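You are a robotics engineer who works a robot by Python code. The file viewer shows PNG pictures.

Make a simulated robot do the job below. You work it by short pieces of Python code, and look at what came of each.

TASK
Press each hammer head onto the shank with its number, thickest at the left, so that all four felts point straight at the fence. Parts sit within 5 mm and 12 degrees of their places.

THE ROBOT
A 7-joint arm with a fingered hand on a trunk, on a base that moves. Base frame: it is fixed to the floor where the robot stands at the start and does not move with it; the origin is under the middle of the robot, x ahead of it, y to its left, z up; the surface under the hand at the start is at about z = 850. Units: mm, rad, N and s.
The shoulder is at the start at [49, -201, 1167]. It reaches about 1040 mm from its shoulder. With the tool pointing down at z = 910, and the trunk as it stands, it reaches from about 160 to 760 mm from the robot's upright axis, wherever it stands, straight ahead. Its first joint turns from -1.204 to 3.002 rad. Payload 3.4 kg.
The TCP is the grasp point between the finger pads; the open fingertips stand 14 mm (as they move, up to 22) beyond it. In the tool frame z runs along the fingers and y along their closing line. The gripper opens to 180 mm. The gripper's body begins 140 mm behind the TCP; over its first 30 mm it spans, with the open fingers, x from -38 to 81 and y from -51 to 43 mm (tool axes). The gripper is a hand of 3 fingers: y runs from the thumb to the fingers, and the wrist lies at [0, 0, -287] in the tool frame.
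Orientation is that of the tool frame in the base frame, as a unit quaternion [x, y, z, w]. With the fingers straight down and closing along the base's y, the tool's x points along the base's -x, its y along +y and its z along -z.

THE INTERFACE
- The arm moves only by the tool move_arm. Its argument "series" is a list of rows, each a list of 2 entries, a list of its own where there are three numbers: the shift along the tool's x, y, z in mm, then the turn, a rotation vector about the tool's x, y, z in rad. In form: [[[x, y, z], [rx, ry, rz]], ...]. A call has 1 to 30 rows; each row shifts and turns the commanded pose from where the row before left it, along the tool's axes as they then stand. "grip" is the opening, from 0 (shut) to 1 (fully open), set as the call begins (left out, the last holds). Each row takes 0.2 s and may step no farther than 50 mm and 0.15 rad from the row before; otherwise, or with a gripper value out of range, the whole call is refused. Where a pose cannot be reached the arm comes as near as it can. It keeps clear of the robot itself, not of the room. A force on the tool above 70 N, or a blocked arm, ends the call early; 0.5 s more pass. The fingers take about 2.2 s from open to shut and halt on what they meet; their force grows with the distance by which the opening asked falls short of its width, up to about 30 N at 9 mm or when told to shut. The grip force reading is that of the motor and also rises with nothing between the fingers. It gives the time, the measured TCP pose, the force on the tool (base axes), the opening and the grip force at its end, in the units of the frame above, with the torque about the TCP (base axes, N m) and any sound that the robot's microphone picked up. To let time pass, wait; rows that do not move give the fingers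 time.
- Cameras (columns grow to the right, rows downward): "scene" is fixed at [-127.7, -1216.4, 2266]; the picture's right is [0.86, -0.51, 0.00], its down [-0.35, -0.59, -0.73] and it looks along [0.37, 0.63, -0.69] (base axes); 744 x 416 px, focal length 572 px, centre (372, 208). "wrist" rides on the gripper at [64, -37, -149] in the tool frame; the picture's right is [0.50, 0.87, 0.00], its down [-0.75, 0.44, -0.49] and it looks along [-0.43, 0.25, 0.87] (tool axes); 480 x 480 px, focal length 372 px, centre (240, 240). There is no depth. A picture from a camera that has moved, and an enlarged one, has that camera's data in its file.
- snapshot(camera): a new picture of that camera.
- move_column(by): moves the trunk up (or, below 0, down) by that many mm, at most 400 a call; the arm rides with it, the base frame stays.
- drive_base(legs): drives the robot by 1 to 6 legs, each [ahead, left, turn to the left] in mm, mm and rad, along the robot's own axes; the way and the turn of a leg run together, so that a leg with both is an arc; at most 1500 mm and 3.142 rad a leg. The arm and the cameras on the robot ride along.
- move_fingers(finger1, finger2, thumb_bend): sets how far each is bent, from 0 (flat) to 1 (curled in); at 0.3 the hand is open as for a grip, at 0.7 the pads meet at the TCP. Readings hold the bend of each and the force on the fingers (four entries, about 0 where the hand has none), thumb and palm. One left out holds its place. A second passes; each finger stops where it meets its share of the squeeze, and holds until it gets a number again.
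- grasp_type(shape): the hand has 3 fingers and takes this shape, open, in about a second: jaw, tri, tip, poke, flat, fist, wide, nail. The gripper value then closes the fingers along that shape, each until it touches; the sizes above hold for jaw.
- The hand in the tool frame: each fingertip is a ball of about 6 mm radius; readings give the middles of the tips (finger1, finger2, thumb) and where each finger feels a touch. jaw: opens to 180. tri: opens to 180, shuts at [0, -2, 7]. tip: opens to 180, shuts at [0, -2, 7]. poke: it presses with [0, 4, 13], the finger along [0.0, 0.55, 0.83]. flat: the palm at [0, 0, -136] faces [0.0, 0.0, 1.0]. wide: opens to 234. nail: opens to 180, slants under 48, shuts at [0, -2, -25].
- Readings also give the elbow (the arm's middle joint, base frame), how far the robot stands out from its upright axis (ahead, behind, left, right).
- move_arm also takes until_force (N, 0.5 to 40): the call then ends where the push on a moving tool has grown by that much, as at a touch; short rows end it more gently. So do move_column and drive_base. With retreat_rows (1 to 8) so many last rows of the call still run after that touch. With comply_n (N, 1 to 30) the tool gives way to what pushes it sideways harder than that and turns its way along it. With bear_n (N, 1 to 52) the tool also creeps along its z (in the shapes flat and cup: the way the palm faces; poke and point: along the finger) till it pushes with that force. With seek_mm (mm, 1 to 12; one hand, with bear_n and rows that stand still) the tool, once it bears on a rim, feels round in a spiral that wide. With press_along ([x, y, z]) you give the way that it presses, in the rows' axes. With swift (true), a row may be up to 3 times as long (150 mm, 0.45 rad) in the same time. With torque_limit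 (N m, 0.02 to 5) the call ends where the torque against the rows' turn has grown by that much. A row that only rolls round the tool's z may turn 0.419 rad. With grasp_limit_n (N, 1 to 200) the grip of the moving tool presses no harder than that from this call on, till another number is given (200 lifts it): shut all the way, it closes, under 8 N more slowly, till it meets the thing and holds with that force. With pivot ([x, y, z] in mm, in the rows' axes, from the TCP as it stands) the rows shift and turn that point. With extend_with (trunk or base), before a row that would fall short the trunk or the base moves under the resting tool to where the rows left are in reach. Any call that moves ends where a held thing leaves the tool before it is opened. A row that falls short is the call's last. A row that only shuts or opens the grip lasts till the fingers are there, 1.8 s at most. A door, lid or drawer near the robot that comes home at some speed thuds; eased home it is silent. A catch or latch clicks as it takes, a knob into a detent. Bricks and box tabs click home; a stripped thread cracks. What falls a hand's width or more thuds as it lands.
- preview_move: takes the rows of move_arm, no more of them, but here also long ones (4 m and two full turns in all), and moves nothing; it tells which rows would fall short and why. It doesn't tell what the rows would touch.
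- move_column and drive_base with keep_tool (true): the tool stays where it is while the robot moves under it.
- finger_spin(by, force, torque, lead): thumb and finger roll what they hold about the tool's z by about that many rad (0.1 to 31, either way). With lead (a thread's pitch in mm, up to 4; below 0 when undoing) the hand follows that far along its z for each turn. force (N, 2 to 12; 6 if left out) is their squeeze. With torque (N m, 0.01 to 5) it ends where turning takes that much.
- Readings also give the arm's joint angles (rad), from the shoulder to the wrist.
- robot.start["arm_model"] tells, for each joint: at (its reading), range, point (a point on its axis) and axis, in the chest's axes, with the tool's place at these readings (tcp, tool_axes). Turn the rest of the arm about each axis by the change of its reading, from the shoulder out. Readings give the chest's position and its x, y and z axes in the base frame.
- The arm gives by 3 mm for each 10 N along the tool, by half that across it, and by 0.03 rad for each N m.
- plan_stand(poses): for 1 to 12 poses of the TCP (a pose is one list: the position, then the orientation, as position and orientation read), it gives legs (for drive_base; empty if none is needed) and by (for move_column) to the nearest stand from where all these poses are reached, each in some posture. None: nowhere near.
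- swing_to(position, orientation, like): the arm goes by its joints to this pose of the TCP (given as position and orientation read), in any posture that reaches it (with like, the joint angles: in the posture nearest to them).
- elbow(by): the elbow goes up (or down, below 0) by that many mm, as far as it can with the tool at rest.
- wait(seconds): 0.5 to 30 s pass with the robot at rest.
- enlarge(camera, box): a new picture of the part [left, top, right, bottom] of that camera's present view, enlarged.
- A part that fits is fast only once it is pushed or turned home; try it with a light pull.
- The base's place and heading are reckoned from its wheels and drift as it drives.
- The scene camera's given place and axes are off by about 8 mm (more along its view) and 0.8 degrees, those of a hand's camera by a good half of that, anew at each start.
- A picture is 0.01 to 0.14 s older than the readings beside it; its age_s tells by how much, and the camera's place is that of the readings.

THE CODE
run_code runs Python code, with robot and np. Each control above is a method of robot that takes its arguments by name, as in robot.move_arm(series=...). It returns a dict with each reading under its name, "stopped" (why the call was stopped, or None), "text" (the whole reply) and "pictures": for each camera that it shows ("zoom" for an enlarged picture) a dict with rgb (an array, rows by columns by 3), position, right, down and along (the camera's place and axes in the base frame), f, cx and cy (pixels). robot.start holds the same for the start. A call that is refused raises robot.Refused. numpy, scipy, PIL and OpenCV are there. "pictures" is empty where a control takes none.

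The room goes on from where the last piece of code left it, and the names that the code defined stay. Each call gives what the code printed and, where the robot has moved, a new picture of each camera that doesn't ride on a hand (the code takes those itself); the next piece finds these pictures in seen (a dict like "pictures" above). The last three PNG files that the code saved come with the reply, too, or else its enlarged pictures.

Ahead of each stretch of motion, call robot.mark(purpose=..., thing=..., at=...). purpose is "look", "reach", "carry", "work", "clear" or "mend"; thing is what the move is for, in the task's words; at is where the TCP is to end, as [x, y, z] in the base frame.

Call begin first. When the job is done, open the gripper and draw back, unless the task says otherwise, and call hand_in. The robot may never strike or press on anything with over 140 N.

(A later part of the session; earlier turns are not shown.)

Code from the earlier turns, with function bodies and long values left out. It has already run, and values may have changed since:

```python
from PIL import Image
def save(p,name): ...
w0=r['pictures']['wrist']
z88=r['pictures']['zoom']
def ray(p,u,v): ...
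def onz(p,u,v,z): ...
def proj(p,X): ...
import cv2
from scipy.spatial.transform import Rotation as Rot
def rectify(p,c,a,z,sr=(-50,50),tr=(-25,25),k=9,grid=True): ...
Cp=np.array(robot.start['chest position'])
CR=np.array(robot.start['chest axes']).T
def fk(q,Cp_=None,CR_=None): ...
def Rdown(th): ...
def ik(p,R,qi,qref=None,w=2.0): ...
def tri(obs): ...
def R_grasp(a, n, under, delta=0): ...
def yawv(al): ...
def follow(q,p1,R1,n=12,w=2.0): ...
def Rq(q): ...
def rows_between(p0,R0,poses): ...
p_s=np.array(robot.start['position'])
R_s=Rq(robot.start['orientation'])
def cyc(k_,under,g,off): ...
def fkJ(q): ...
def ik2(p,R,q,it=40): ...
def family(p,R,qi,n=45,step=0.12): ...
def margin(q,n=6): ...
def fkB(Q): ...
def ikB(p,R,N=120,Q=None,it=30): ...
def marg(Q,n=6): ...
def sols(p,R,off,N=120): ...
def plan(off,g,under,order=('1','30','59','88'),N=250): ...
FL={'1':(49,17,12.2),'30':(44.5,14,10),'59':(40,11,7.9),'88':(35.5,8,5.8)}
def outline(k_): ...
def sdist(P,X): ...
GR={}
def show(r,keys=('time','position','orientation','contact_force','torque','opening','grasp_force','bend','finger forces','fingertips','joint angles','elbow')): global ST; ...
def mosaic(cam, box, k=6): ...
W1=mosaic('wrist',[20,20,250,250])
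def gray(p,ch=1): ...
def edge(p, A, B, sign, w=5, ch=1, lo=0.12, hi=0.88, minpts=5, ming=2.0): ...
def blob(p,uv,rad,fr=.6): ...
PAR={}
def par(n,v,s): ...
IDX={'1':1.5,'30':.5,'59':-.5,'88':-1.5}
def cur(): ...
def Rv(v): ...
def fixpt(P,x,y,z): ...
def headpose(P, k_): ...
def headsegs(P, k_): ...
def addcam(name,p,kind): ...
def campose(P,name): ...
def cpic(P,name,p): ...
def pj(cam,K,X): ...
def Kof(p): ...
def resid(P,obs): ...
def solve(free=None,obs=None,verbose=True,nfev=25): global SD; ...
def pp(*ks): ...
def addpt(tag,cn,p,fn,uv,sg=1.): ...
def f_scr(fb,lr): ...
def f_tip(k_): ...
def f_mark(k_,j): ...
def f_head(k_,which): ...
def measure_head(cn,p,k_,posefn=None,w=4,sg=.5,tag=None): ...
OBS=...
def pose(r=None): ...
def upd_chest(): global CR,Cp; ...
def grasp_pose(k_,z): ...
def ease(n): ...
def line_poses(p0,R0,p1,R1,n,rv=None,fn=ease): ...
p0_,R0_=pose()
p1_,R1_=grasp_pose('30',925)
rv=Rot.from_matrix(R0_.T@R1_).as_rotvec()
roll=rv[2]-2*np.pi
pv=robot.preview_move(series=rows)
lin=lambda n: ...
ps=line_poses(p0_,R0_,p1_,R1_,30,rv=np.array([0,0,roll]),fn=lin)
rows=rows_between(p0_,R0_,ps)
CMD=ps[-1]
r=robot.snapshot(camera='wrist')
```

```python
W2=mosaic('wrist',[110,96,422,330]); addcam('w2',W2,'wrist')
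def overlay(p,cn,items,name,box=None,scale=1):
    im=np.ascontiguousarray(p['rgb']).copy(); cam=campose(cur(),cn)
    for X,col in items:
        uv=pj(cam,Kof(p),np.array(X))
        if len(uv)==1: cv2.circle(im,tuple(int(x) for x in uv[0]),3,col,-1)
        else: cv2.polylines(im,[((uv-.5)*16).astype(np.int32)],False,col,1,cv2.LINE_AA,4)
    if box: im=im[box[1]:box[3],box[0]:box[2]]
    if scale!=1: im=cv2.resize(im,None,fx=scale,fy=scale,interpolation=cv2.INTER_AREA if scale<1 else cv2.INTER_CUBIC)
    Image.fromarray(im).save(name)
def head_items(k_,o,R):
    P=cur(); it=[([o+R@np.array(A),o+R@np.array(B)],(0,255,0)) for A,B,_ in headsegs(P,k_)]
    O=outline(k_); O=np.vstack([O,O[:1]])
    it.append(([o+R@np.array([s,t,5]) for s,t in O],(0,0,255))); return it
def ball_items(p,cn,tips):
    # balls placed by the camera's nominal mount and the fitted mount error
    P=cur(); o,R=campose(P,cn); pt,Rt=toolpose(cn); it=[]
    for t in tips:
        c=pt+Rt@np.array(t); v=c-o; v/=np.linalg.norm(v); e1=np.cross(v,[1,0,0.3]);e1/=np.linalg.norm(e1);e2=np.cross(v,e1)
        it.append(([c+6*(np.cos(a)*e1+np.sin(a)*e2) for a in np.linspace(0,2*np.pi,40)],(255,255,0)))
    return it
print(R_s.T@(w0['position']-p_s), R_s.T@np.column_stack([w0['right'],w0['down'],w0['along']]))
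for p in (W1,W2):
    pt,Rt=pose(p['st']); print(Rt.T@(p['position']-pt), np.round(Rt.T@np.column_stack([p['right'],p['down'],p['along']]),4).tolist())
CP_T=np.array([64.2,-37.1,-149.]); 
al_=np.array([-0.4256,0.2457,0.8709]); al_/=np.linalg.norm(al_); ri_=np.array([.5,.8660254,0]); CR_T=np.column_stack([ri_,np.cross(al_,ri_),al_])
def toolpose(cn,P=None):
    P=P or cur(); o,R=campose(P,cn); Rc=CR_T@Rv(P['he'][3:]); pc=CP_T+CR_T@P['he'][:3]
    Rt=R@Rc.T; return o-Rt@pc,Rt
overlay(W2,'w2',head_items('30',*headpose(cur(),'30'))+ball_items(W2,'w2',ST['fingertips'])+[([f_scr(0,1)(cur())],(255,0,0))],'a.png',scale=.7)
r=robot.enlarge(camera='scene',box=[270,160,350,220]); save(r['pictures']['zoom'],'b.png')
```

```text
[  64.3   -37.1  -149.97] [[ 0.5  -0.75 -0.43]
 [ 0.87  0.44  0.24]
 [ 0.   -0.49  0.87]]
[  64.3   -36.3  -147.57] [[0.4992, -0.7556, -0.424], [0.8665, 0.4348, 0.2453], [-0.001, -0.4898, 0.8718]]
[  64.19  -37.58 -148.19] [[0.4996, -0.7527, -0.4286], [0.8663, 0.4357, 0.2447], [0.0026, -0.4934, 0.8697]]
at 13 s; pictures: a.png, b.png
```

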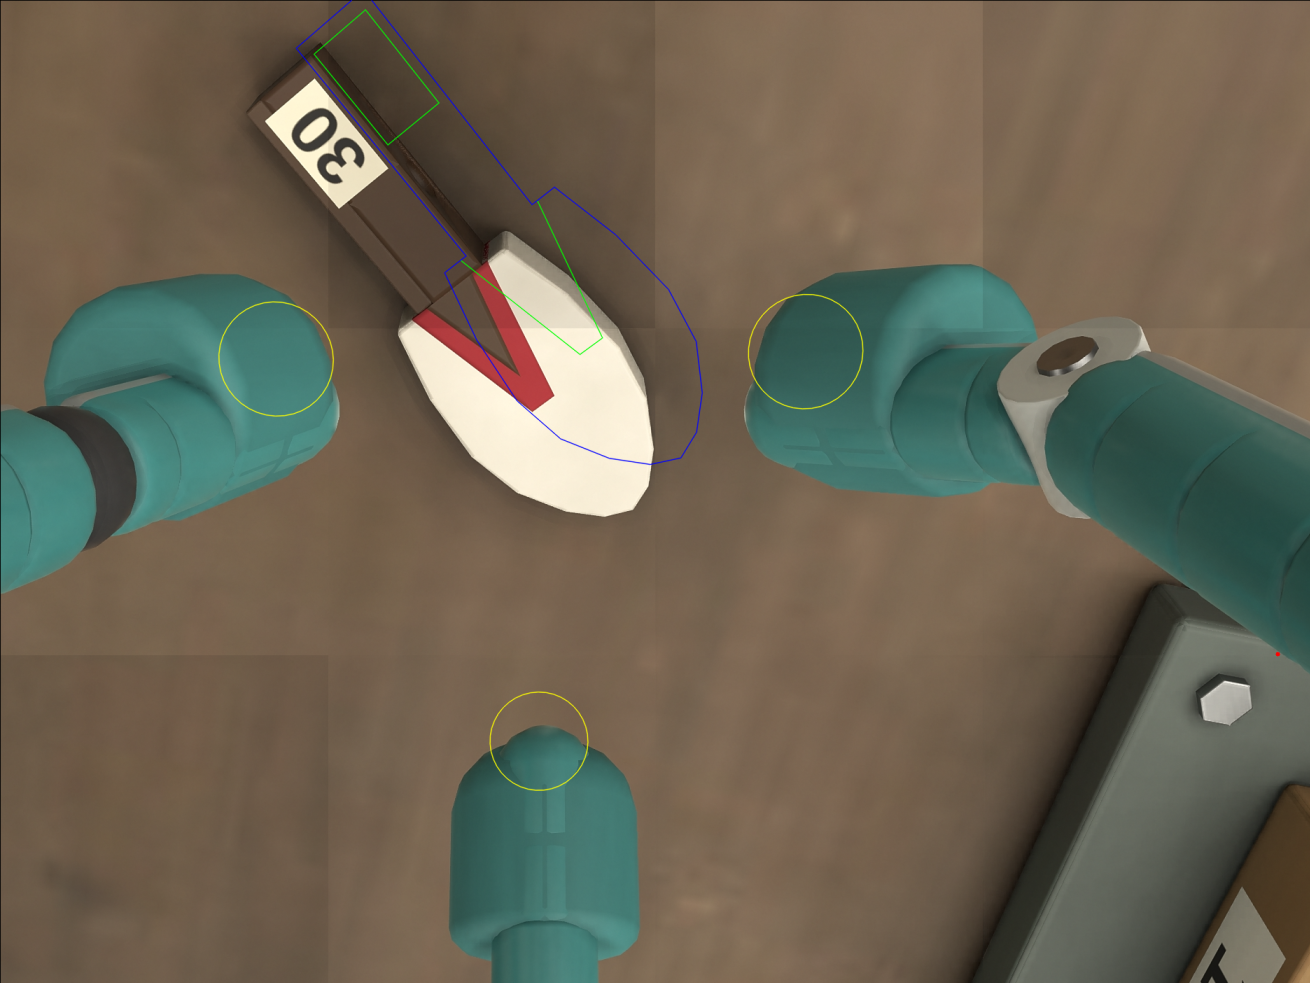

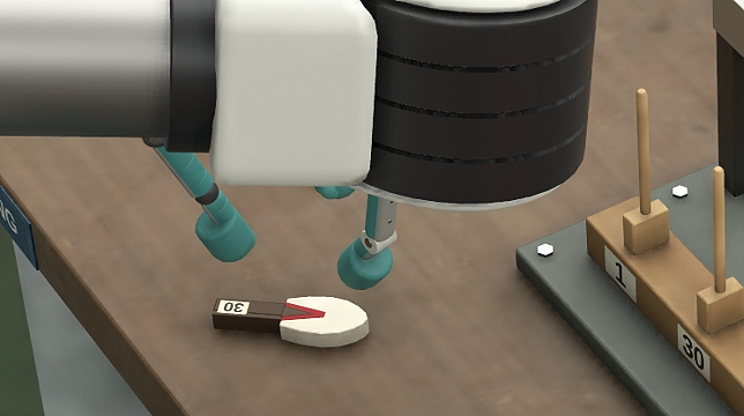

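```python
addpt('init','w2',W2,f_head('30','L'),np.array([326.5,143.5])/.7,2); addpt('init','w2',W2,f_head('30','V'),np.array([543,403])/.7,2)
addpt('scr','w2',W2,f_scr(0,1),blob(W2,np.array([1225,703])/.7,52),1.2)
solve()
OBS[:]=[o for o in OBS if o[0]!='init']; o=measure_head('w2',W2,'30',w=6,sg=.7); print(len(o)); OBS+=o
solve(); pp('he','zt','sp','h30','nw2')
crops=[]
for c in ((339,410),(744,412),(543,745)):
    u,v=int(c[0]/.7),int(c[1]/.7); im=W2['rgb'][v-80:v+80,u-80:u+80]; im=(255*(im/255.)**.7).astype(np.uint8)
    crops.append(cv2.resize(im,None,fx=3,fy=3,interpolation=cv2.INTER_CUBIC)); print(u-80,v-80)
Image.fromarray(np.hstack(crops)).save('a.png')
overlay(W2,'w2',head_items('30',*headpose(cur(),'30'))+ball_items(W2,'w2',ST['fingertips'])+[([f_scr(0,1)(cur())],(255,0,0))],'b.png',scale=.7)
```

```text
rms 0.2672798035421247 bad []
7
rms 0.26843320769208007 bad []
he [-0.5636, -3.792, -5.4441, 0.0043, 0.0051, -0.0007] +- [0.915, 1.804, 2.873, 0.003, 0.003, 0.004]
zt [847.9215] +- [3.468]
sp [70.1964] +- [0.312]
h30 [382.68, 213.297, -0.6373] +- [0.998, 1.022, 0.004]
nw2 [0.1567, -0.2789, 0.1249, 0.0003, 0.0001, 0.001] +- [0.789, 0.776, 0.723, 0.002, 0.002, 0.002]
404 505
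982 508
695 984
at 13 s; pictures: a.png, b.png
```

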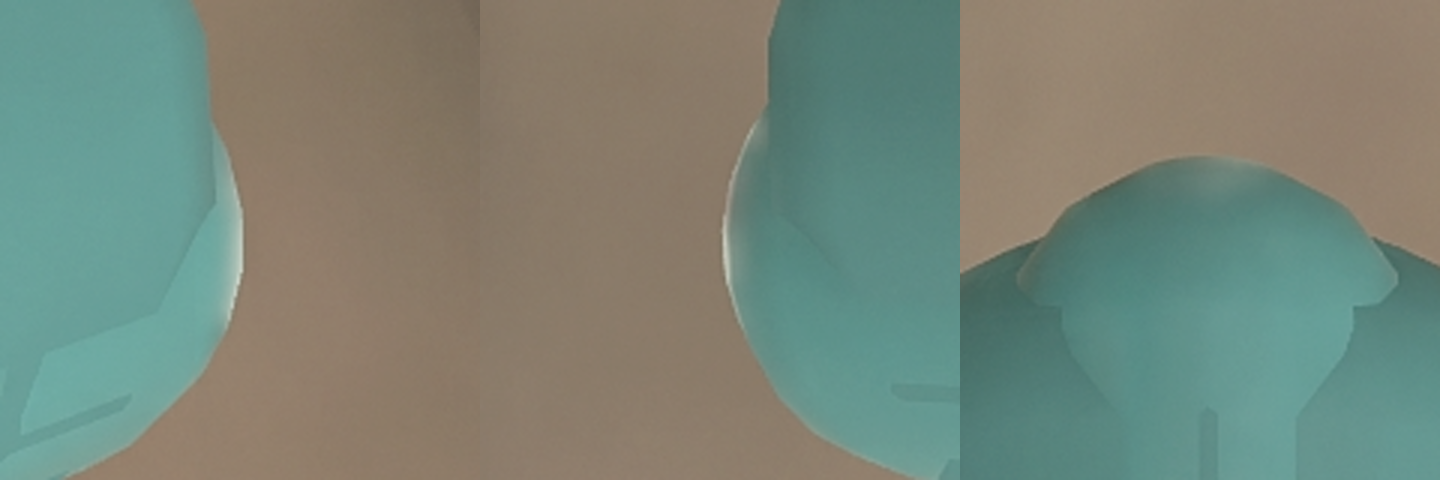

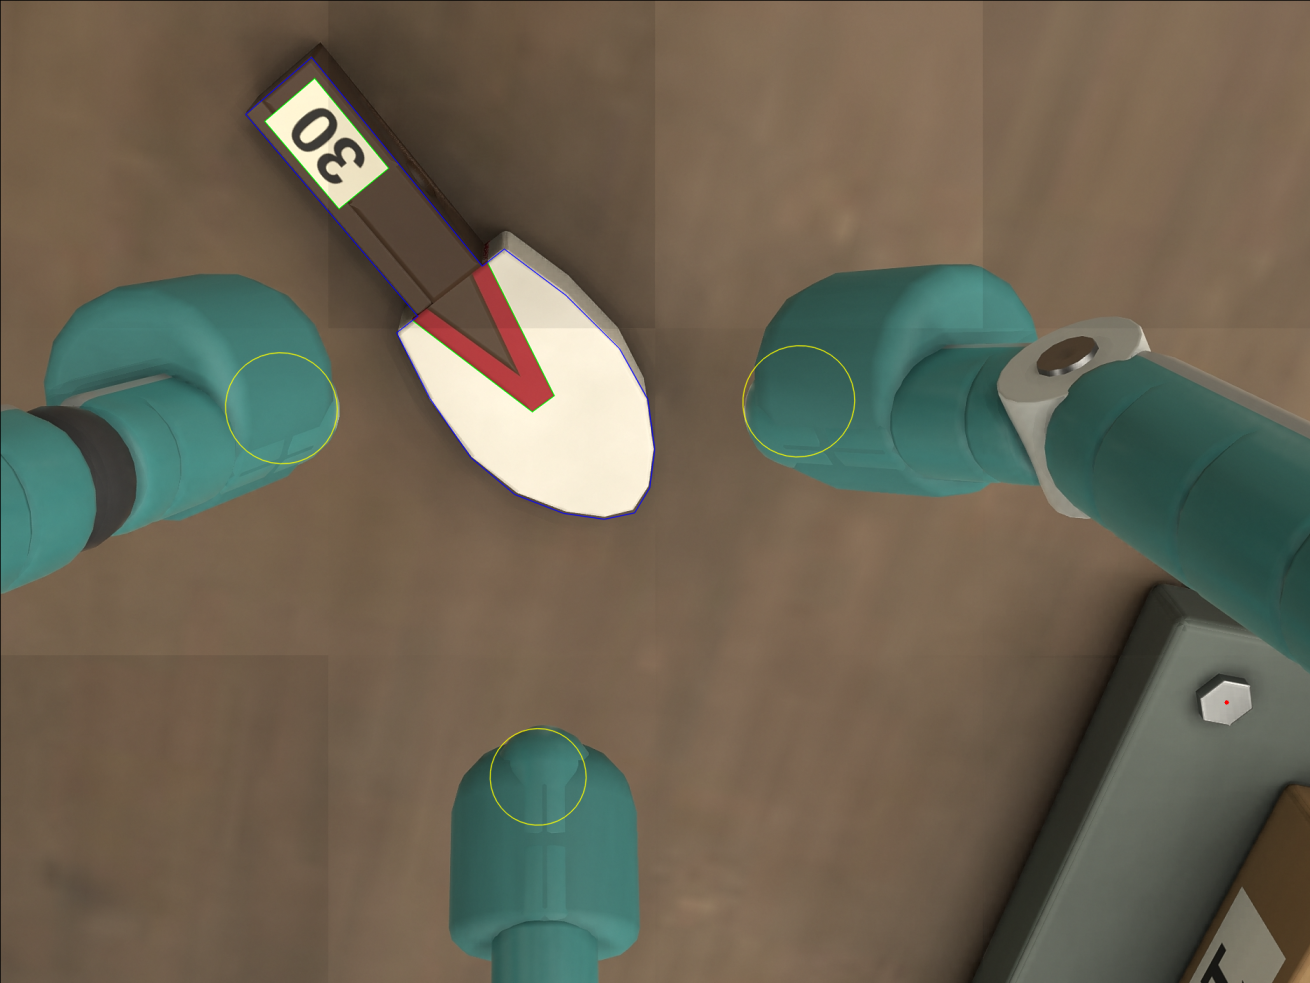

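```python
par('ball',[6.2],[.3])
def add_ball(cn,p,c,pts,sg=4.):
    for uv in pts:
        uv=np.array(uv,float)
        def fn(P,uv=uv,c=np.array(c,float)):
            Rc=CR_T@Rv(P['he'][3:]); pc=CP_T+CR_T@P['he'][:3]; o,R=campose(P,cn)
            C=(c-pc)@Rc; d=np.r_[(uv-Kof(p)[1:])/p['f'],1]; d/=np.linalg.norm(d); e=d*(C@d)-C
            return o+R@(C+P['ball'][0]*e/np.linalg.norm(e))
        addpt('ball',cn,p,fn,uv,sg)
rr=32.9
add_ball('w2',W2,[0,-rr,7.3],[np.array([404,505])+np.array(x)/3 for x in ((243,245),(230,315),(232,175))],5)
add_ball('w2',W2,[rr*.866,rr*.5,7.3],[np.array([982,508])+np.array(x)/3 for x in ((242,240),(257,160),(255,315))],5)
add_ball('w2',W2,[-rr*.866,rr*.5,7.3],[np.array([695,984])+np.array(x)/3 for x in ((250,155),(100,212),(398,212))],5)
solve(); pp('he','zt','sp','h30','nw2','ball','fx','htip')
pt,Rt=toolpose('w2'); print('tool',pt,Rot.from_matrix(Rt).as_quat().round(4),'read',pose()[0],'cmd',CMD[0])
upd_chest(); print('fk',fkJ(np.array(ST['joint angles']))[0])
zc=cur()['zt'][0]+13.6
pg,Rg=grasp_pose('30',zc+5); print(pg)
ps=line_poses(pt,Rt,pg,Rg,6)+[(pg-[0,0,i*1.0],Rg) for i in range(1,11)]
rows=rows_between(pt,Rt,ps)
r=robot.move_arm(series=rows,until_force=2.0); show(r); print(r['text'][:400])
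```

```text
rms 0.2700885749885071 bad []
he [-0.385, -4.215, -5.9717, 0.0038, 0.0048, -0.0002] +- [0.433, 0.566, 1.577, 0.003, 0.002, 0.003]
zt [848.1291] +- [2.021]
sp [70.2293] +- [0.308]
h30 [382.4918, 213.6031, -0.6378] +- [0.891, 0.868, 0.004]
nw2 [-0.0181, -0.1951, 0.2244, 0.0001, -0.0002, 0.0007] +- [0.703, 0.715, 0.702, 0.002, 0.002, 0.002]
ball [6.3634] +- [0.212]
fx [561.3907, 31.7098, 0.0611] +- [1.277, 1.363, 0.004]
htip [139.604] +- [0.793]
tool [398.26 206.73 923.17] [ 0.79  0.61 -0.   -0.  ] read [399.1 207.  924.1] cmd [399.49 204.59 925.  ]
fk [395.48 207.34 924.53]
[393.28 201.53 866.73]
stopped: stopped in row 12: the force on the tool changed by as much as was asked; the commanded pose now lies on the row's line, as far along as the tool got
  time 16.9
  position [391.9, 199.9, 863.7]
  orientation [0.789, 0.614, -0.001, 0.001]
  contact_force [0.3, -1.0, 0.2]
  torque [-0.01, -0.02, 0.0]
  opening 54.0
  grasp_force 0.0
  bend [0.58, 0.58, 0.58]
  finger forces [0.0, 0.5, 0.0, 0.0, 0.0, 0.0]
  fingertips [[29.4, 15.8, 6.3], [-29.1, 17.0, 6.6], [-0.7, -32.5, 7.3]]
  joint angles [1.365, 0.476, -1.819, 1.702, -1.817, 1.264, -1.607]
  elbow [329.1, -128.2, 1271.4]
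time: 16.9
position: [391.9, 199.9, 863.7]
orientation: [0.789, 0.614, -0.001, 0.001]
contact_force: [0.3, -1.0, 0.2]
torque: [-0.01, -0.02, 0.0]
opening: 54.0
grasp_force: 0.0
shape: jaw
bend: [0.58, 0.58, 0.58]
finger forces: [0.0, 0.5, 0.0, 0.0, 0.0, 0.0]
fingertips: [[29.4, 15.8, 6.3], [-29.1, 17.0, 6.6], [-0.7, -32.5, 7.3]]
touch: [-, [-28.9, 15.6, 15.1], -]
joint angles: [1.365, 0.476, -1.81
at 17 s; pictures: scene
```

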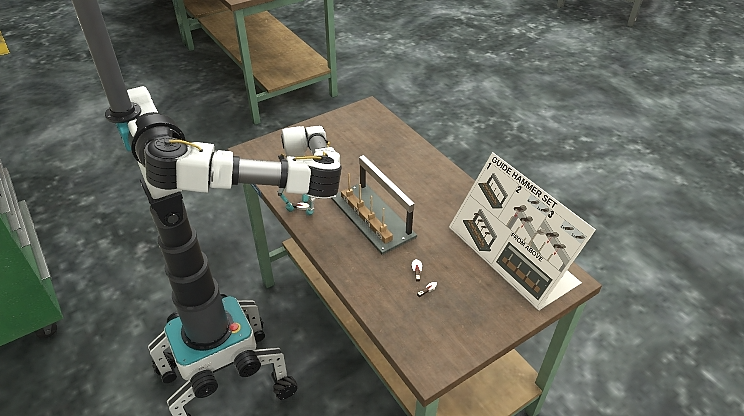

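```python
W3=mosaic('wrist',[124,110,358,344]); addcam('w3',W3,'wrist')
overlay(W3,'w3',head_items('30',*headpose(cur(),'30'))+ball_items(W3,'w3',ST['fingertips']),'a.png',scale=.7)
```

```text
at 17 s; pictures: a.png
```

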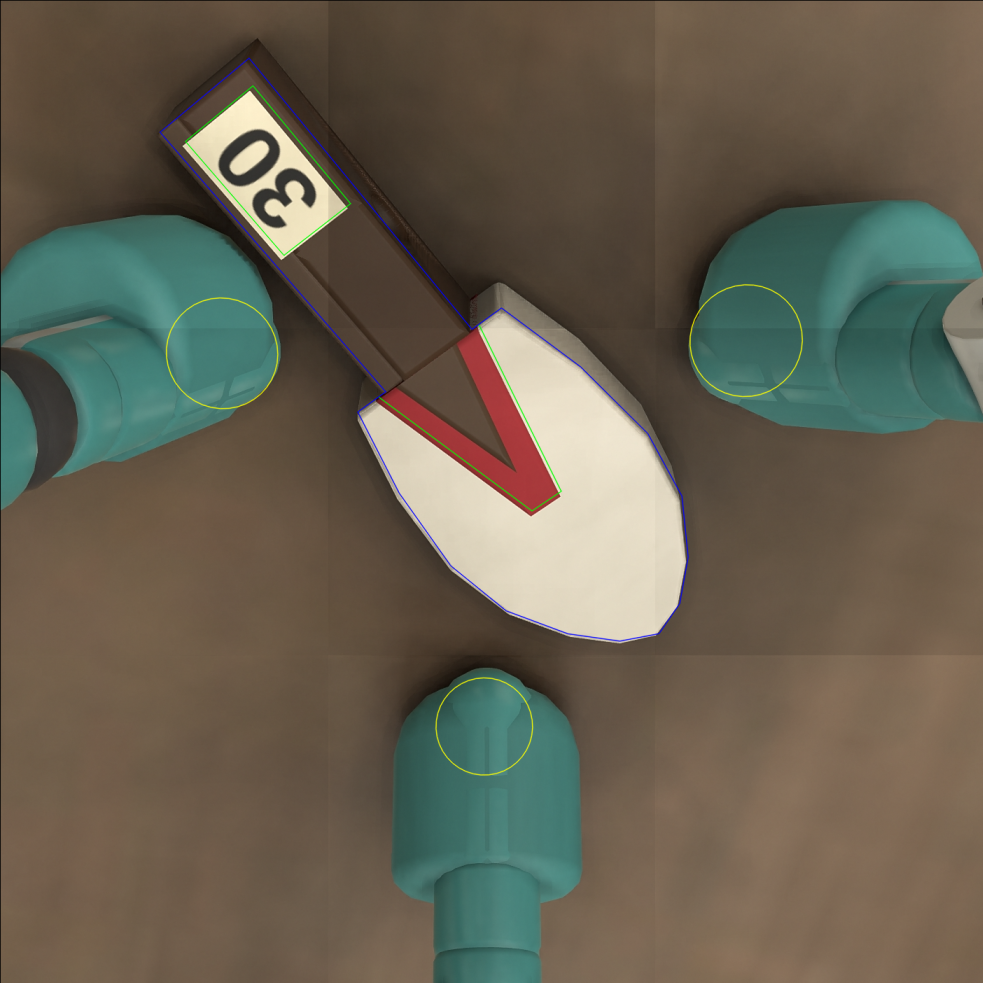

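```python
o=measure_head('w3',W3,'30',w=12,sg=.9); print(len(o)); OBS+=o
_resid_old=resid
EXTRA=[]
def resid(P,obs):
    out=_resid_old(P,obs)
    if obs is OBS: out+= [np.atleast_1d(f(P)) for f in EXTRA]
    return out
EXTRA.append(lambda P:(toolpose('w3',P)[0][2]-7.3-P['ball'][0]-P['zt'][0])/.3)
solve(); pp('he','zt','sp','h30','nw3','ball','fx','htip','lab')
pt,Rt=toolpose('w3'); pg,Rg=grasp_pose('30',pt[2]+0.5); print(pt,pg,Rot.from_matrix(Rt.T@Rg).as_rotvec())
rows=rows_between(pt,Rt,[(pg,Rg)]); print(rows)
rows[0][1]=[0,0,rows[0][1][2]]
r=robot.move_arm(series=rows+[[[0,0,0],[0,0,0]]]*5,grip=0,grasp_limit_n=15); show(r); print([l for l in r['text'].split('\n') if l.startswith('touch') or 'sound' in l])
W4=mosaic('wrist',[124,110,358,344]); addcam('w4',W4,'wrist')
overlay(W4,'w4',head_items('30',*headpose(cur(),'30'))+ball_items(W4,'w4',ST['fingertips']),'a.png',scale=.7)
```

```text
7
rms 0.27010531012191774 bad []
he [-0.4441, -4.1538, -7.614, 0.0031, 0.0051, -0.0004] +- [0.429, 0.559, 0.723, 0.002, 0.002, 0.003]
zt [850.8613] +- [0.688]
sp [70.048] +- [0.263]
h30 [382.1425, 214.1192, -0.6371] +- [0.689, 0.662, 0.004]
nw3 [0.0145, -0.0536, 0.2989, -0.0, -0.0004, 0.0006] +- [0.594, 0.594, 0.591, 0.002, 0.002, 0.002]
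ball [6.1984] +- [0.158]
fx [560.6348, 32.8095, 0.0615] +- [1.032, 1.05, 0.004]
htip [139.1503] +- [0.702]
lab [-33.648, -18.5779, 4.5378] +- [0.41, 0.401, 0.021]
[392.36 200.61 864.44] [392.94 202.06 864.94] [0. 0. 0.]
[[[1.5435715292418795, 0.21702882609997223, -0.5020199534951009], [0.0030497789723498477, 0.0017237840292965926, 0.004189811598922829]]]
stopped: None
  time 19.2
  position [392.8, 201.7, 864.7]
  orientation [0.789, 0.614, 0.0, 0.001]
  contact_force [-1.1, 0.0, 1.4]
  torque [0.01, -0.03, 0.02]
  opening 29.9
  grasp_force 14.7
  bend [0.61, 0.67, 0.64]
  finger forces [17.5, 11.1, 0.0, 0.1, 8.4, 0.0]
  fingertips [[23.0, 11.3, 8.2], [-10.7, 6.0, 5.6], [0.3, -15.3, 3.9]]
  joint angles [1.363, 0.473, -1.817, 1.696, -1.817, 1.264, -1.607]
  elbow [327.9, -127.1, 1269.9]
['touch: [[19.9, 9.4, 6.9], [-8.2, 6.9, 5.2], [2.9, -12.3, 4.9]]']
at 19 s; pictures: scene, a.png
```

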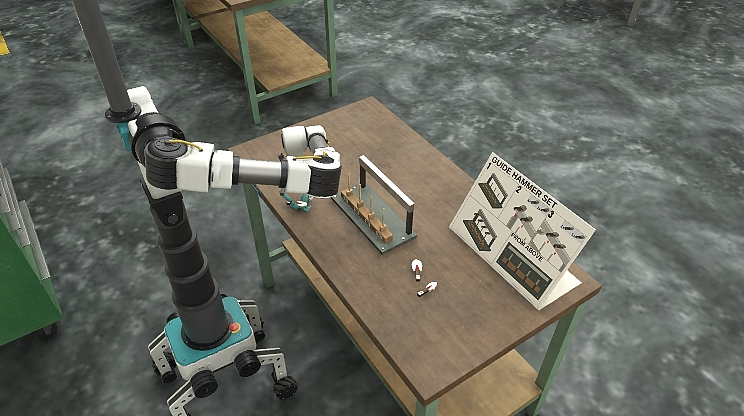

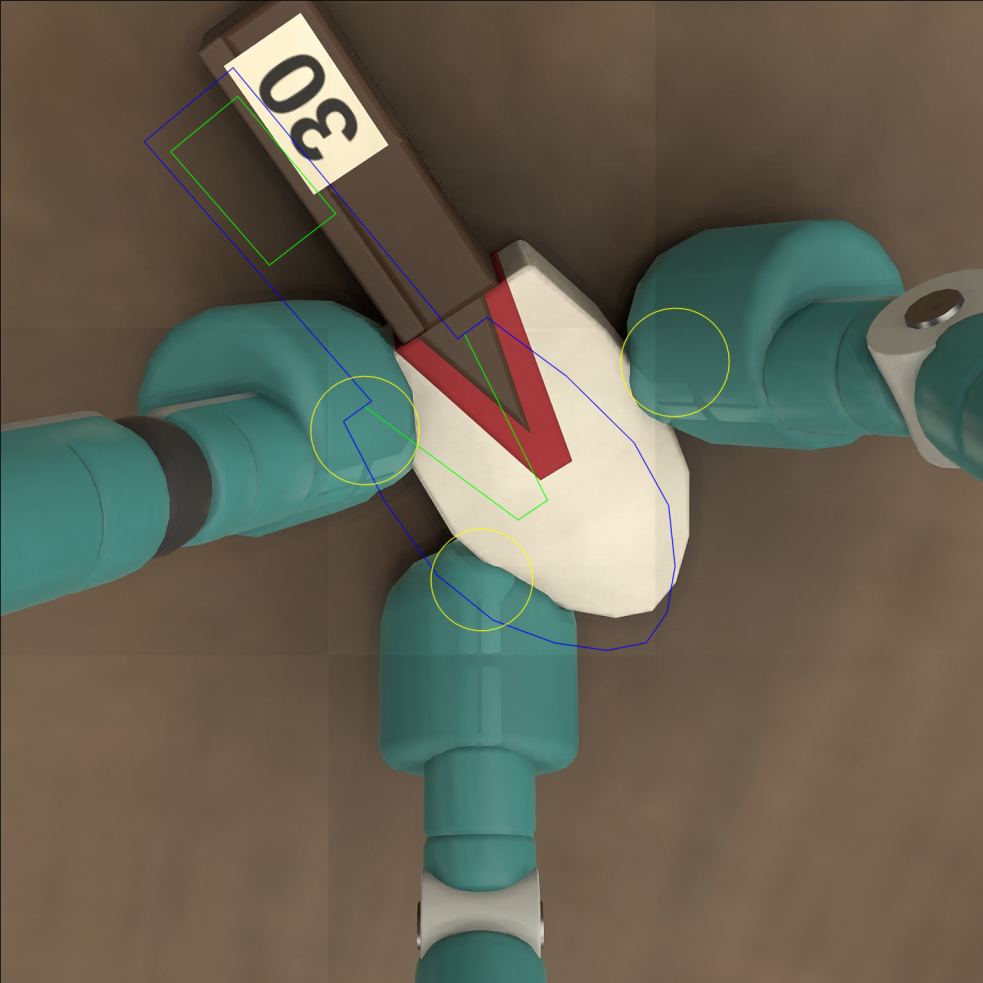

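```python
def inhand(P,cn,key):
    pt,Rt=toolpose(cn,P); g=P[key]; return pt+Rt@g[:3],Rt@RH0@Rv(g[3:])
RH0=R_grasp([1,0,0],[0,0,1],'f1',0).T@np.column_stack([[1,0,0],[0,-1,0],[0,0,1]])  # head axes in the tool frame, nominal
def detect_head(p,k_):
    # label and red V by colour
    im=p['rgb'].astype(int); R_,G_,B_=im[...,0],im[...,1],im[...,2]
    red=((R_>110)&(R_>2.0*G_)&(R_>1.8*B_)).astype(np.uint8); red=cv2.morphologyEx(red,cv2.MORPH_OPEN,np.ones((3,3)))
    wh=((G_>150)&(R_>165)&(R_>=G_-5)).astype(np.uint8); wh=cv2.morphologyEx(wh,cv2.MORPH_OPEN,np.ones((3,3)))
    return red,wh
def fit_inhand(cn,p,k_,key,pts=None,init=None,w=(8,4,3)):
    par(key,[0,0,8,0,0,0] if init is None else init,[30,30,30,1,1,1])
    fn=lambda P:inhand(P,cn,key)
    if pts is not None:
        obs=[]
        for X,uv in pts:
            obs.append(('i',cn,Kof(p),'pt',(lambda P,X=np.array(X):(lambda o,R:o+R@X)(*fn(P))),np.array(uv,float),3.))
        solve([key],obs,verbose=False)
    for ww in w:
        obs=measure_head(cn,p,k_,posefn=fn,w=ww,sg=.5); solve([key],obs,verbose=False)
    rs=np.concatenate(resid(cur(),obs)); g=PAR[key][0]
    print(key,'edges',len(obs),'rms',np.sqrt(np.mean(rs**2)).round(2),'pos',g[:3],'rot(deg about a,h,n)',np.degrees(g[3:]),'sd',SD[key][:3],np.degrees(SD[key][3:]))
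    return obs
def corners(k_):
    P=cur(); l0,l1,lw=P['lab']; vs,vt,vb=P['V'+k_]; z=5.15
    return dict(tt=(l0,lw,z),ft=(l1,lw,z),fb=(l1,-lw,z),tb=(l0,-lw,z),vt=(vs,vt,z),vb=(vs,-vt,z))
c=corners('30')
o4=fit_inhand('w4',W4,'30','g4',[(c[k],np.array(v)/.7) for k,v in dict(tt=(224,67),ft=(314,194),fb=(388,145),tb=(301,13),vt=(541,480),vb=(572,461)).items()])
o,R=inhand(cur(),'w4','g4'); print('world',o,R)
g=PAR['g4'][0]; Rh=RH0@Rv(g[3:]); print('tips in head frame',[(np.array(t)-g[:3])@Rh for t in ST['fingertips']])
print('corner heights',[(o+R@np.array(x))[2].round(1) for x in ((-36,6,-5),(-36,-6,-5),(22,14,-5),(22,-14,-5),(44,0,-5))])
overlay(W4,'w4',head_items('30',o,R)+ball_items(W4,'w4',ST['fingertips']),'a.png',scale=.7)
r=robot.enlarge(camera='scene',box=[270,180,330,220]); save(r['pictures']['zoom'],'b.png')
```

```text
g4 edges 7 rms 0.26 pos [ 16.92 -14.23   7.27] rot(deg about a,h,n) [ 5.37  0.87 -2.32] sd [0.14 0.05 0.24] [1.   0.34 0.07]
world [383.84 221.64 857.78] [[ 0.75 -0.66  0.07]
 [-0.67 -0.74  0.06]
 [-0.01  0.09  1.  ]]
tips in head frame [array([ 19.79, -17.24,   1.02]), array([30.73, 15.18,  0.78]), array([ 6.73, 15.47,  2.05])]
corner heights [np.float64(853.9), np.float64(852.8), np.float64(853.8), np.float64(851.2), np.float64(852.2)]
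at 19 s; pictures: a.png, b.png
```

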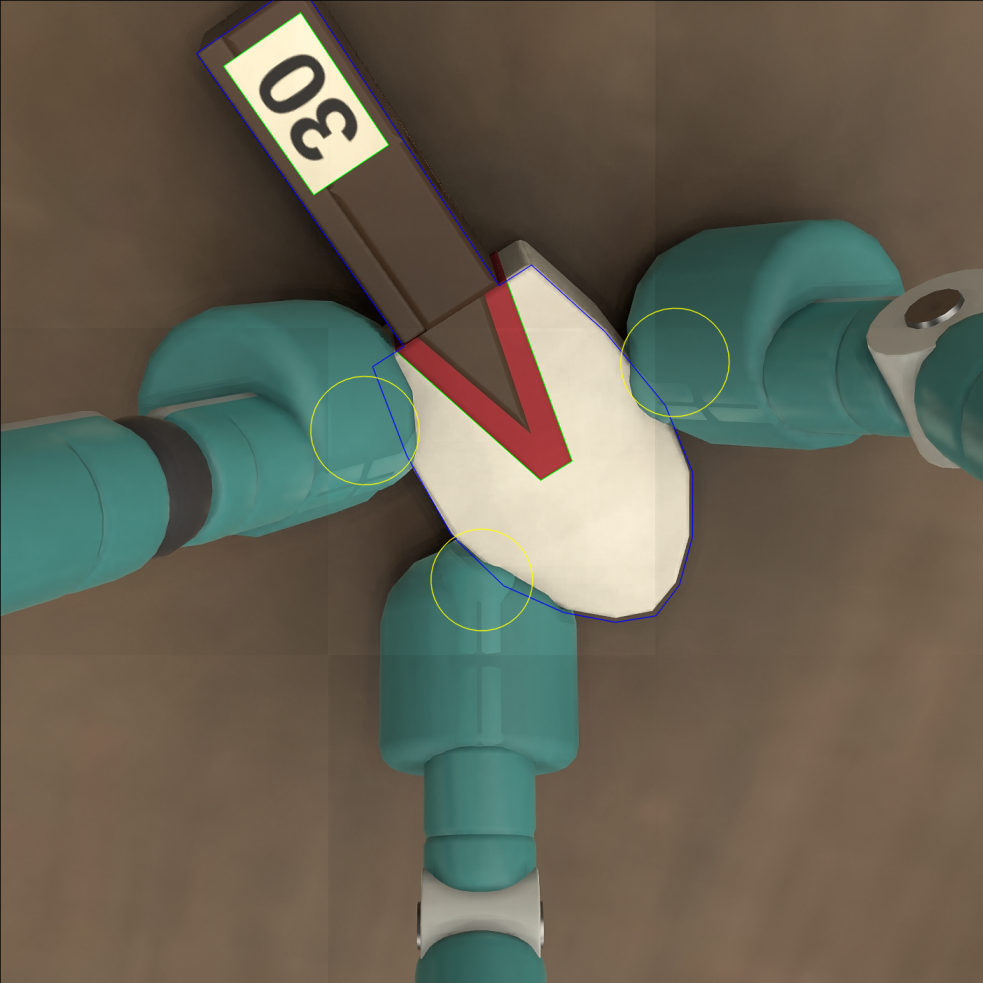

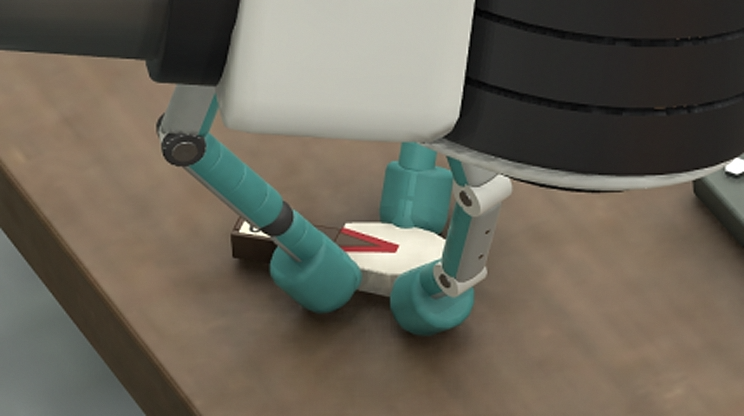

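```python
def rect_face(p,cn,o,ex,ey,xr,yr,k=20,gam=.5):
    X,Y=np.meshgrid(np.arange(xr[0],xr[1],1/k),np.arange(yr[1],yr[0],-1/k))
    uv=(pj(campose(cur(),cn),Kof(p),o+X[...,None]*ex+Y[...,None]*ey)-.5).astype(np.float32)
    im=cv2.remap(np.asarray(p['rgb']).astype(np.uint8),uv[...,0],uv[...,1],cv2.INTER_CUBIC); im=np.clip(300*(im/255.)**gam,0,255).astype(np.uint8)
    for x in range(int(np.ceil(xr[0]/5))*5,xr[1],5):
        cv2.line(im,(int((x-xr[0])*k),0),(int((x-xr[0])*k),12),(0,0,255)); cv2.putText(im,str(x),(int((x-xr[0])*k)+2,12),0,.4,(0,0,255))
    return im
o,R=headpose(cur(),'30'); o2,R2=headpose(cur(),'88')
Image.fromarray(np.vstack([rect_face(W3,'w3',o-6*R[:,1],R[:,0],R[:,2],(-40,5),(-7,7)),rect_face(W2,'w2',o-6*R[:,1],R[:,0],R[:,2],(-40,5),(-7,7)),rect_face(z88,'w0',o2-6*R2[:,1],R2[:,0],R2[:,2],(-40,5),(-7,7))])).save('a.png')
HOLE=np.array([-15.,-6,0]); GAM=100
def place_pose(k_,g,gap,gam=None):
    # tool pose that puts the hole's mouth gap mm over the shank's top, head level
    P=cur(); gam=GAM if gam is None else gam
    a=yawv(gam+np.degrees(P['fx'][2])); h=np.array([0,0,1.]); Rw=np.column_stack([a,h,np.cross(h,a)])
    Rh=RH0@Rv(g[3:]); Rt=Rw@Rh.T; top=f_tip(k_)(P)+[0,0,3+gap]
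    return top-Rt@(g[:3]+Rh@HOLE),Rt
upd_chest(); qn=np.array(ST['joint angles'])
pP,RP=place_pose('30',PAR['g4'][0],25); print(pP,RP,np.linalg.det(RP),f_tip('30')(cur()))
pt,Rt=toolpose('w4')
def near_sol(p,R,qs,W=np.array([1.5,1.5,1,1.2,.7,.7,.5]),sgn=None,mm=.45):
    Q,pts=ikB(p,R,500); ok=marg(Q,7)>mm
    if sgn: ok&=(Q[:,5]*sgn>0)&(Q[:,4]<0)
    Q=Q[ok]; d=np.linalg.norm((Q-qs)*W,axis=1); return Q[d.argmin()]
for lift in ([0,0,70],[20,-20,130]):
    qa,_,_=ik2(pt+lift,Rt,qn); qb=near_sol(pP,RP,qa,sgn=-1); print(lift,qa,qb)
    for t in np.linspace(0,1,11):
        p,R,pts,_=fkJ(qa+(qb-qa)*t); print('  ',p.round(),R[:,2],pts[3].round(),pts[5].round())
```

```text
[ 543.6   100.54 1033.04] [[ 0.04 -0.26  0.96]
 [-0.47  0.85  0.25]
 [-0.88 -0.46 -0.09]] 1.0 [558.48  67.77 990.01]
[0, 0, 70] [ 1.46  0.51 -1.76  1.77 -1.72  1.35 -1.6 ] [ 1.03  0.97 -1.98  2.01 -0.95 -1.11  0.11]
   [394. 202. 935.] [ 0. -0. -1.] [ 330. -140. 1305.] [ 393.  202. 1222.]
   [372. 251. 924.] [-0.05  0.24 -0.97] [ 320. -156. 1290.] [ 385.  184. 1203.]
   [358. 296. 929.] [-0.06  0.46 -0.89] [ 309. -172. 1276.] [ 376.  166. 1184.]
   [358. 333. 945.] [-0.03  0.64 -0.77] [ 296. -188. 1264.] [ 367.  148. 1165.]
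   [371. 355. 970.] [ 0.05  0.78 -0.62] [ 282. -203. 1253.] [ 355.  130. 1148.]
   [397. 361. 995.] [ 0.19  0.86 -0.47] [ 267. -218. 1243.] [ 343.  113. 1131.]
   [ 432.  346. 1018.] [ 0.35  0.87 -0.34] [ 251. -232. 1234.] [ 330.   96. 1115.]
   [ 471.  311. 1034.] [ 0.54  0.81 -0.23] [ 234. -245. 1227.] [ 316.   79. 1100.]
   [ 507.  257. 1041.] [ 0.72  0.68 -0.15] [ 217. -258. 1221.] [ 300.   62. 1085.]
   [ 533.  185. 1040.] [ 0.87  0.49 -0.11] [ 199. -271. 1217.] [ 284.   45. 1072.]
   [ 544.  101. 1033.] [ 0.96  0.25 -0.09] [ 180. -282. 1214.] [ 267.   29. 1060.]
[20, -20, 130] [ 1.55  0.56 -1.72  1.78 -1.63  1.42 -1.68] [ 1.08  0.96 -2.04  2.01 -0.94 -1.13  0.13]
   [414. 182. 995.] [ 0. -0. -1.] [ 324. -159. 1338.] [ 413.  182. 1282.]
   [397. 233. 976.] [-0.03  0.23 -0.97] [ 315. -173. 1321.] [ 406.  166. 1255.]
   [386. 280. 973.] [-0.04  0.45 -0.89] [ 305. -186. 1305.] [ 397.  150. 1229.]
   [386. 317. 982.] [-0.    0.64 -0.77] [ 294. -199. 1291.] [ 386.  134. 1204.]
   [398. 341. 999.] [ 0.08  0.77 -0.63] [ 282. -212. 1277.] [ 374.  119. 1180.]
   [ 421.  348. 1019.] [ 0.21  0.85 -0.48] [ 268. -225. 1265.] [ 360.  103. 1156.]
   [ 451.  335. 1035.] [ 0.37  0.86 -0.35] [ 254. -237. 1253.] [ 344.   88. 1134.]
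   [ 486.  303. 1046.] [ 0.55  0.8  -0.24] [ 239. -248. 1243.] [ 327.   73. 1114.]
   [ 516.  251. 1048.] [ 0.72  0.67 -0.16] [ 223. -259. 1235.] [ 308.   58. 1094.]
   [ 538.  182. 1043.] [ 0.87  0.48 -0.11] [ 206. -270. 1228.] [ 288.   43. 1076.]
   [ 544.  101. 1033.] [ 0.96  0.25 -0.09] [ 189. -280. 1223.] [ 267.   29. 1060.]
at 19 s; pictures: a.png
```

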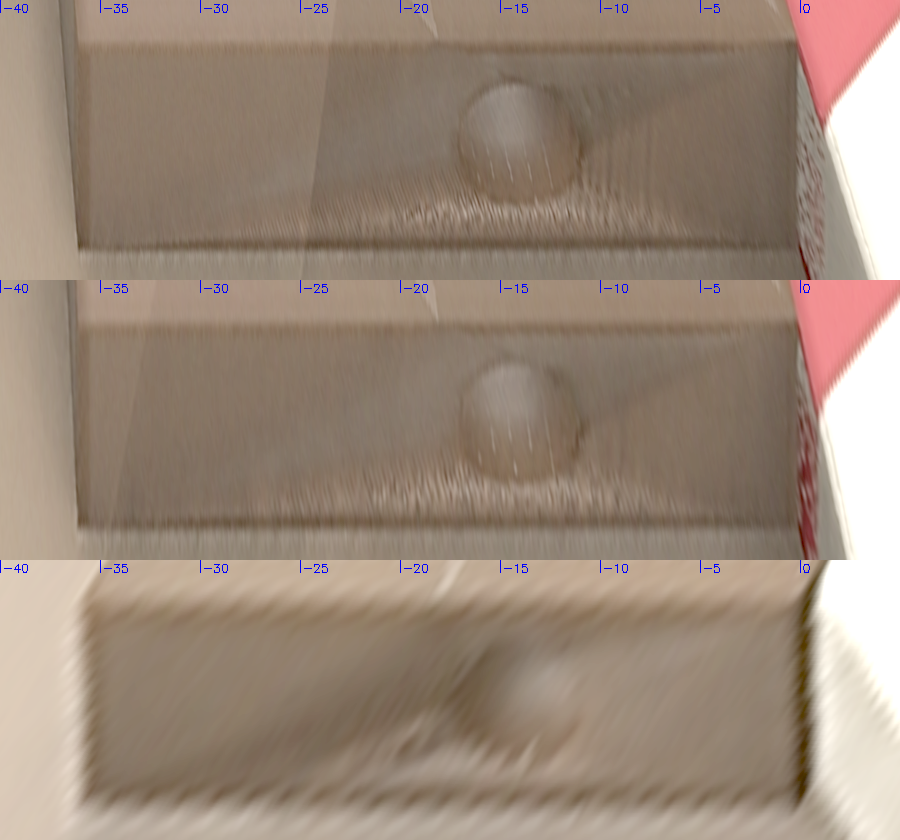

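```python
HOLE=np.array([-14.,-6,0])
pP,RP=place_pose('30',PAR['g4'][0],25)
qa,_,_=ik2(pt+[0,0,70],Rt,qn); qb=near_sol(pP,RP,qa,sgn=-1)
def swing_report(qa,qb,n=8,pr=True):
    P_=np.array([fkJ(qa+(qb-qa)*t)[0] for t in np.linspace(0,1,n+1)]); d=P_[-1]-P_[0]; d/=np.linalg.norm(d)
    dev=np.linalg.norm(np.cross(P_-P_[0],d),axis=1).max()
    if pr: print('  dev',dev.round(),'len',np.linalg.norm(np.diff(P_,axis=0),axis=1).sum().round(),P_.round().astype(int).tolist())
    return dev
for t in (.35,.5,.6):
    for pm in ([440,200,1020],[460,210,1030]):
        qm0=qa+(qb-qa)*t; Rm=fkJ(qm0)[1]
        q=qn.copy()
        for p,R in line_poses(pt,Rt,np.array(pm),Rm,12): q,e,_=ik2(p,R,q)
        qb2=near_sol(pP,RP,q,sgn=-1)
        print(t,pm,Rm[:,2],q,qb2,np.degrees(Rot.from_matrix(Rm@Rt.T).magnitude()).round(),np.degrees(Rot.from_matrix(Rm@RP.T).magnitude()).round()); swing_report(q,qb2)
print(np.degrees(Rot.from_matrix(RP@Rt.T).magnitude()))
# the other wrist family for the level pose
for gam in (60,75,90):
    p,R=place_pose('30',PAR['g4'][0],25,gam); Q,pts=ikB(p,R,600); ok=(Q[:,5]>0)&(Q[:,4]<0)
    if ok.any(): i=marg(Q[ok]).argmax(); print(gam,marg(Q[ok])[i],Q[ok][i])
```

```text
0.35 [440, 200, 1020] [ 0.01  0.71 -0.7 ] [ 1.16  0.96 -1.46  1.76 -1.16  0.87 -1.45] [ 0.78  1.   -1.68  2.   -0.98 -1.    0.01] 70.0 135.0
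  dev 82.0 len 244.0 [[440, 200, 1020], [461, 225, 1020], [483, 239, 1024], [503, 242, 1029], [522, 234, 1034], [538, 214, 1038], [547, 184, 1039], [550, 145, 1037], [544, 100, 1033]]
0.35 [460, 210, 1030] [ 0.01  0.71 -0.7 ] [ 1.18  0.91 -1.45  1.7  -1.16  0.91 -1.44] [ 0.79  1.   -1.69  2.   -0.98 -1.    0.01] 70.0 135.0
  dev 76.0 len 238.0 [[460, 210, 1030], [479, 234, 1028], [498, 247, 1030], [517, 249, 1033], [533, 240, 1037], [545, 219, 1039], [553, 188, 1039], [553, 147, 1037], [544, 100, 1033]]
0.5 [440, 200, 1020] [ 0.19  0.86 -0.48] [ 0.88  1.08 -1.37  1.86 -0.92  0.53 -1.36] [ 0.63  0.99 -1.49  2.   -1.   -0.93 -0.06] 102.0 103.0
  dev 51.0 len 186.0 [[440, 200, 1020], [465, 205, 1016], [488, 205, 1015], [508, 199, 1015], [525, 188, 1017], [537, 172, 1020], [545, 152, 1024], [547, 127, 1028], [544, 100, 1033]]
0.5 [460, 210, 1030] [ 0.19  0.86 -0.48] [ 0.92  1.03 -1.37  1.81 -0.94  0.56 -1.31] [ 0.64  0.99 -1.51  2.   -1.   -0.94 -0.05] 102.0 103.0
  dev 51.0 len 182.0 [[460, 210, 1030], [483, 215, 1026], [503, 214, 1023], [521, 208, 1023], [535, 196, 1023], [544, 178, 1025], [550, 156, 1027], [550, 130, 1030], [544, 100, 1033]]
0.6 [440, 200, 1020] [ 0.35  0.87 -0.35] [ 0.61  1.11 -1.25  1.97 -0.7   0.27 -1.39] [ 0.46  0.96 -1.29  2.   -1.01 -0.85 -0.13] 123.0 82.0
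  dev 37.0 len 167.0 [[440, 200, 1020], [462, 196, 1011], [483, 189, 1006], [501, 179, 1004], [516, 167, 1005], [529, 153, 1008], [537, 137, 1015], [543, 119, 1023], [544, 100, 1033]]
0.6 [460, 210, 1030] [ 0.35  0.87 -0.35] [ 0.69  1.07 -1.28  1.92 -0.76  0.29 -1.29] [ 0.51  0.97 -1.36  2.   -1.01 -0.88 -0.11] 123.0 82.0
  dev 36.0 len 162.0 [[460, 210, 1030], [480, 205, 1022], [499, 198, 1016], [514, 187, 1014], [527, 174, 1013], [537, 158, 1015], [543, 140, 1020], [545, 121, 1026], [544, 100, 1033]]
155.09143436930248
60 0.0415069302837352 [ 1.64  0.04 -2.38  1.83 -2.7   1.97 -2.67]
75 -0.04199883425621298 [ 1.71  0.07 -2.53  2.03 -2.9   1.9  -2.59]
90 0.240646126200307 [-0.26 -0.15  0.09  2.07 -2.62  0.39  0.45]
at 19 s; pictures: none, as the robot has not moved
```

```python
MOUNTED={}
def hand_pts(tips):
    out=[]
    for t,an in zip(tips,(30,150,-90)):
        d=np.array([np.cos(np.radians(an)),np.sin(np.radians(an)),0]); t=np.array(t,float); r=t[:2]@d[:2]
        kn=d*(48+0.72*r)+[0,0,-68]; ba=d*32+[0,0,-150]
        out+=[(t,6.5),(t+(kn-t)*.17+d*4,12)]+[(t+(kn-t)*s,9) for s in (.35,.5,.65,.8)]+[(kn,12)]+[(kn+(ba-kn)*s,11) for s in (.25,.5,.75)]
    out+=[(np.array([0,0,z]),52) for z in (-180,-220,-260,-300)]+[(CP_T+[8,-5,-10],25)]
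    return np.array([o[0] for o in out]),np.array([o[1] for o in out])
def head_pts(k_):
    L,W,B=FL[k_]; return np.array([[s,0,0] for s in (-31,-22,-12,-4)]+[[s*L,t*(W-5),0] for s in (.15,.5) for t in (-1,0,1)]+[[L-5,0,0],[.72*L,.7*(W-5),0],[.72*L,-.7*(W-5),0]],float)
def env_dist(X,skip=None):
    P=cur(); c,s=np.cos(P['fx'][2]),np.sin(P['fx'][2]); D=X-[P['fx'][0],P['fx'][1],P['zt'][0]]; Y=np.c_[c*D[:,0]+s*D[:,1],-s*D[:,0]+c*D[:,1],D[:,2]]
    def box(lo,hi): return np.linalg.norm(np.maximum(0,np.maximum(np.array(lo)-Y,Y-np.array(hi))),axis=1)
    ds={'table':Y[:,2],'plate':box([-44,-163,0],[95,163,12]),'rail':box([-17,-140,0],[17,140,60]),'fence':box([69,-150,119],[90,150,152]),'posts':np.minimum(box([70,128,0],[90,150,120]),box([70,-150,0],[90,-128,120]))}
    for k_,i in IDX.items():
        if k_==skip: continue
        ds['shank'+k_]=box([-3,i*70-3,0],[3,i*70+3,142])
        if k_ in MOUNTED: ds['head'+k_]=np.minimum(box([-22,i*70-5,133],[14,i*70+5,148]),box([14,i*70-5,139-FL[k_][1]],[14+FL[k_][0],i*70+5,141+FL[k_][1]]))
    return ds
def clearance(poses,tips,held=None,skip=None):
    H,Rr=hand_pts(tips)
    if held: g=held[1]; hp=g[:3]+head_pts(held[0])@(RH0@Rv(g[3:])).T; H=np.vstack([H,hp]); Rr=np.r_[Rr,[7]*len(hp)]
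    best={}
    for p,R in poses:
        for k,v in env_dist(p+H@R.T,skip).items(): best[k]=min(best.get(k,1e9),(v-Rr).min())
    return {k:round(float(v)) for k,v in sorted(best.items(),key=lambda x:x[1])[:4]}
def bez(pts,t):
    pts=[np.array(p,float) for p in pts]
    while len(pts)>1: pts=[a+(b-a)*t for a,b in zip(pts,pts[1:])]
    return pts[0]
def curve(p0,R0,p1,R1,ctrl=(),rot=(0,1),rv=None,vmax=35,wmax=.13,nmin=3):
    # smooth path through Bezier control points; the turn runs over the part rot of the way
    rv=Rot.from_matrix(R0.T@R1).as_rotvec() if rv is None else rv
    ts=np.linspace(0,1,401); Pp=np.array([bez([p0,*ctrl,p1],t) for t in ts])
    u=np.clip((ts-rot[0])/(rot[1]-rot[0]),0,1); u=.4*u+.6*(3*u*u-2*u**3)
    c=np.maximum(np.linalg.norm(np.diff(Pp,axis=0),axis=1)/vmax,np.diff(u)*np.linalg.norm(rv)/wmax); c=np.r_[0,np.cumsum(c)]
    n=max(nmin,int(np.ceil(c[-1]))+2); w=np.ones(n); w[0]=w[-1]=.4
    if n>4: w[1]=w[-2]=.8
    ss=np.cumsum(w)/w.sum()*c[-1]; tt=np.interp(ss,c,ts)
    return [(bez([p0,*ctrl,p1],t),R0@Rv(rv*np.interp(t,ts,u))) for t in tt]
Rm=fkJ(qa+(qb-qa)*.4)[1]; pm=np.array([450,205,1035.])
ps=[(pt+[0,0,4],Rt),(pt+[0,0,14],Rt)]+curve(pt+[0,0,14],Rt,pm,Rm,ctrl=[pt+[0,0,110]],rot=(.1,1))
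rows=rows_between(pt,Rt,ps); print(len(rows),clearance(ps[2:],ST['fingertips'],('30',PAR['g4'][0])))
pv=robot.preview_move(series=rows); print(pv['text'])
if pv['text'].startswith('every'):
    robot.mark(purpose='carry',thing='hammer head 30',at=[float(x) for x in pP-[0,0,30]])
    r=robot.move_arm(series=rows); show(r)
    W5=mosaic('wrist',[124,90,358,324]); addcam('w5',W5,'wrist')
    o5=fit_inhand('w5',W5,'30','g5',init=PAR['g4'][0],w=(20,8,4,3))
    overlay(W5,'w5',head_items('30',*inhand(cur(),'w5','g5'))+ball_items(W5,'w5',ST['fingertips']),'a.png',scale=.6)
```

```text
16 {'table': 26, 'shank1': 69, 'plate': 89, 'shank30': 96}
every row is in reach
fingertips at the last pose, as now bent (base frame): [[475.0, 207.0, 1027.0], [441.0, 205.0, 1024.0], [447.0, 218.0, 1044.0]]
stopped: None
  time 23.0
  position [450.6, 203.5, 1035.2]
  orientation [0.898, 0.091, 0.076, -0.425]
  contact_force [-0.1, -0.2, -0.2]
  torque [-0.02, 0.04, -0.02]
  opening 29.4
  grasp_force 14.8
  bend [0.62, 0.67, 0.64]
  finger forces [17.7, 13.4, 0.0, 0.0, 5.1, 0.0]
  fingertips [[21.0, 12.4, 7.1], [-11.3, 5.8, 5.6], [0.0, -15.4, 5.6]]
  joint angles [1.114, 0.988, -1.436, 1.784, -1.101, 0.78, -1.363]
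  elbow [194.9, -283.1, 1250.0]
g5 edges 5 rms 2.26 pos [ 26.6  -19.36 -14.84] rot(deg about a,h,n) [-3.4  -2.44 -1.54] sd [0.5  0.31 1.04] [1.51 1.52 0.38]
at 23 s; pictures: scene, a.png
```

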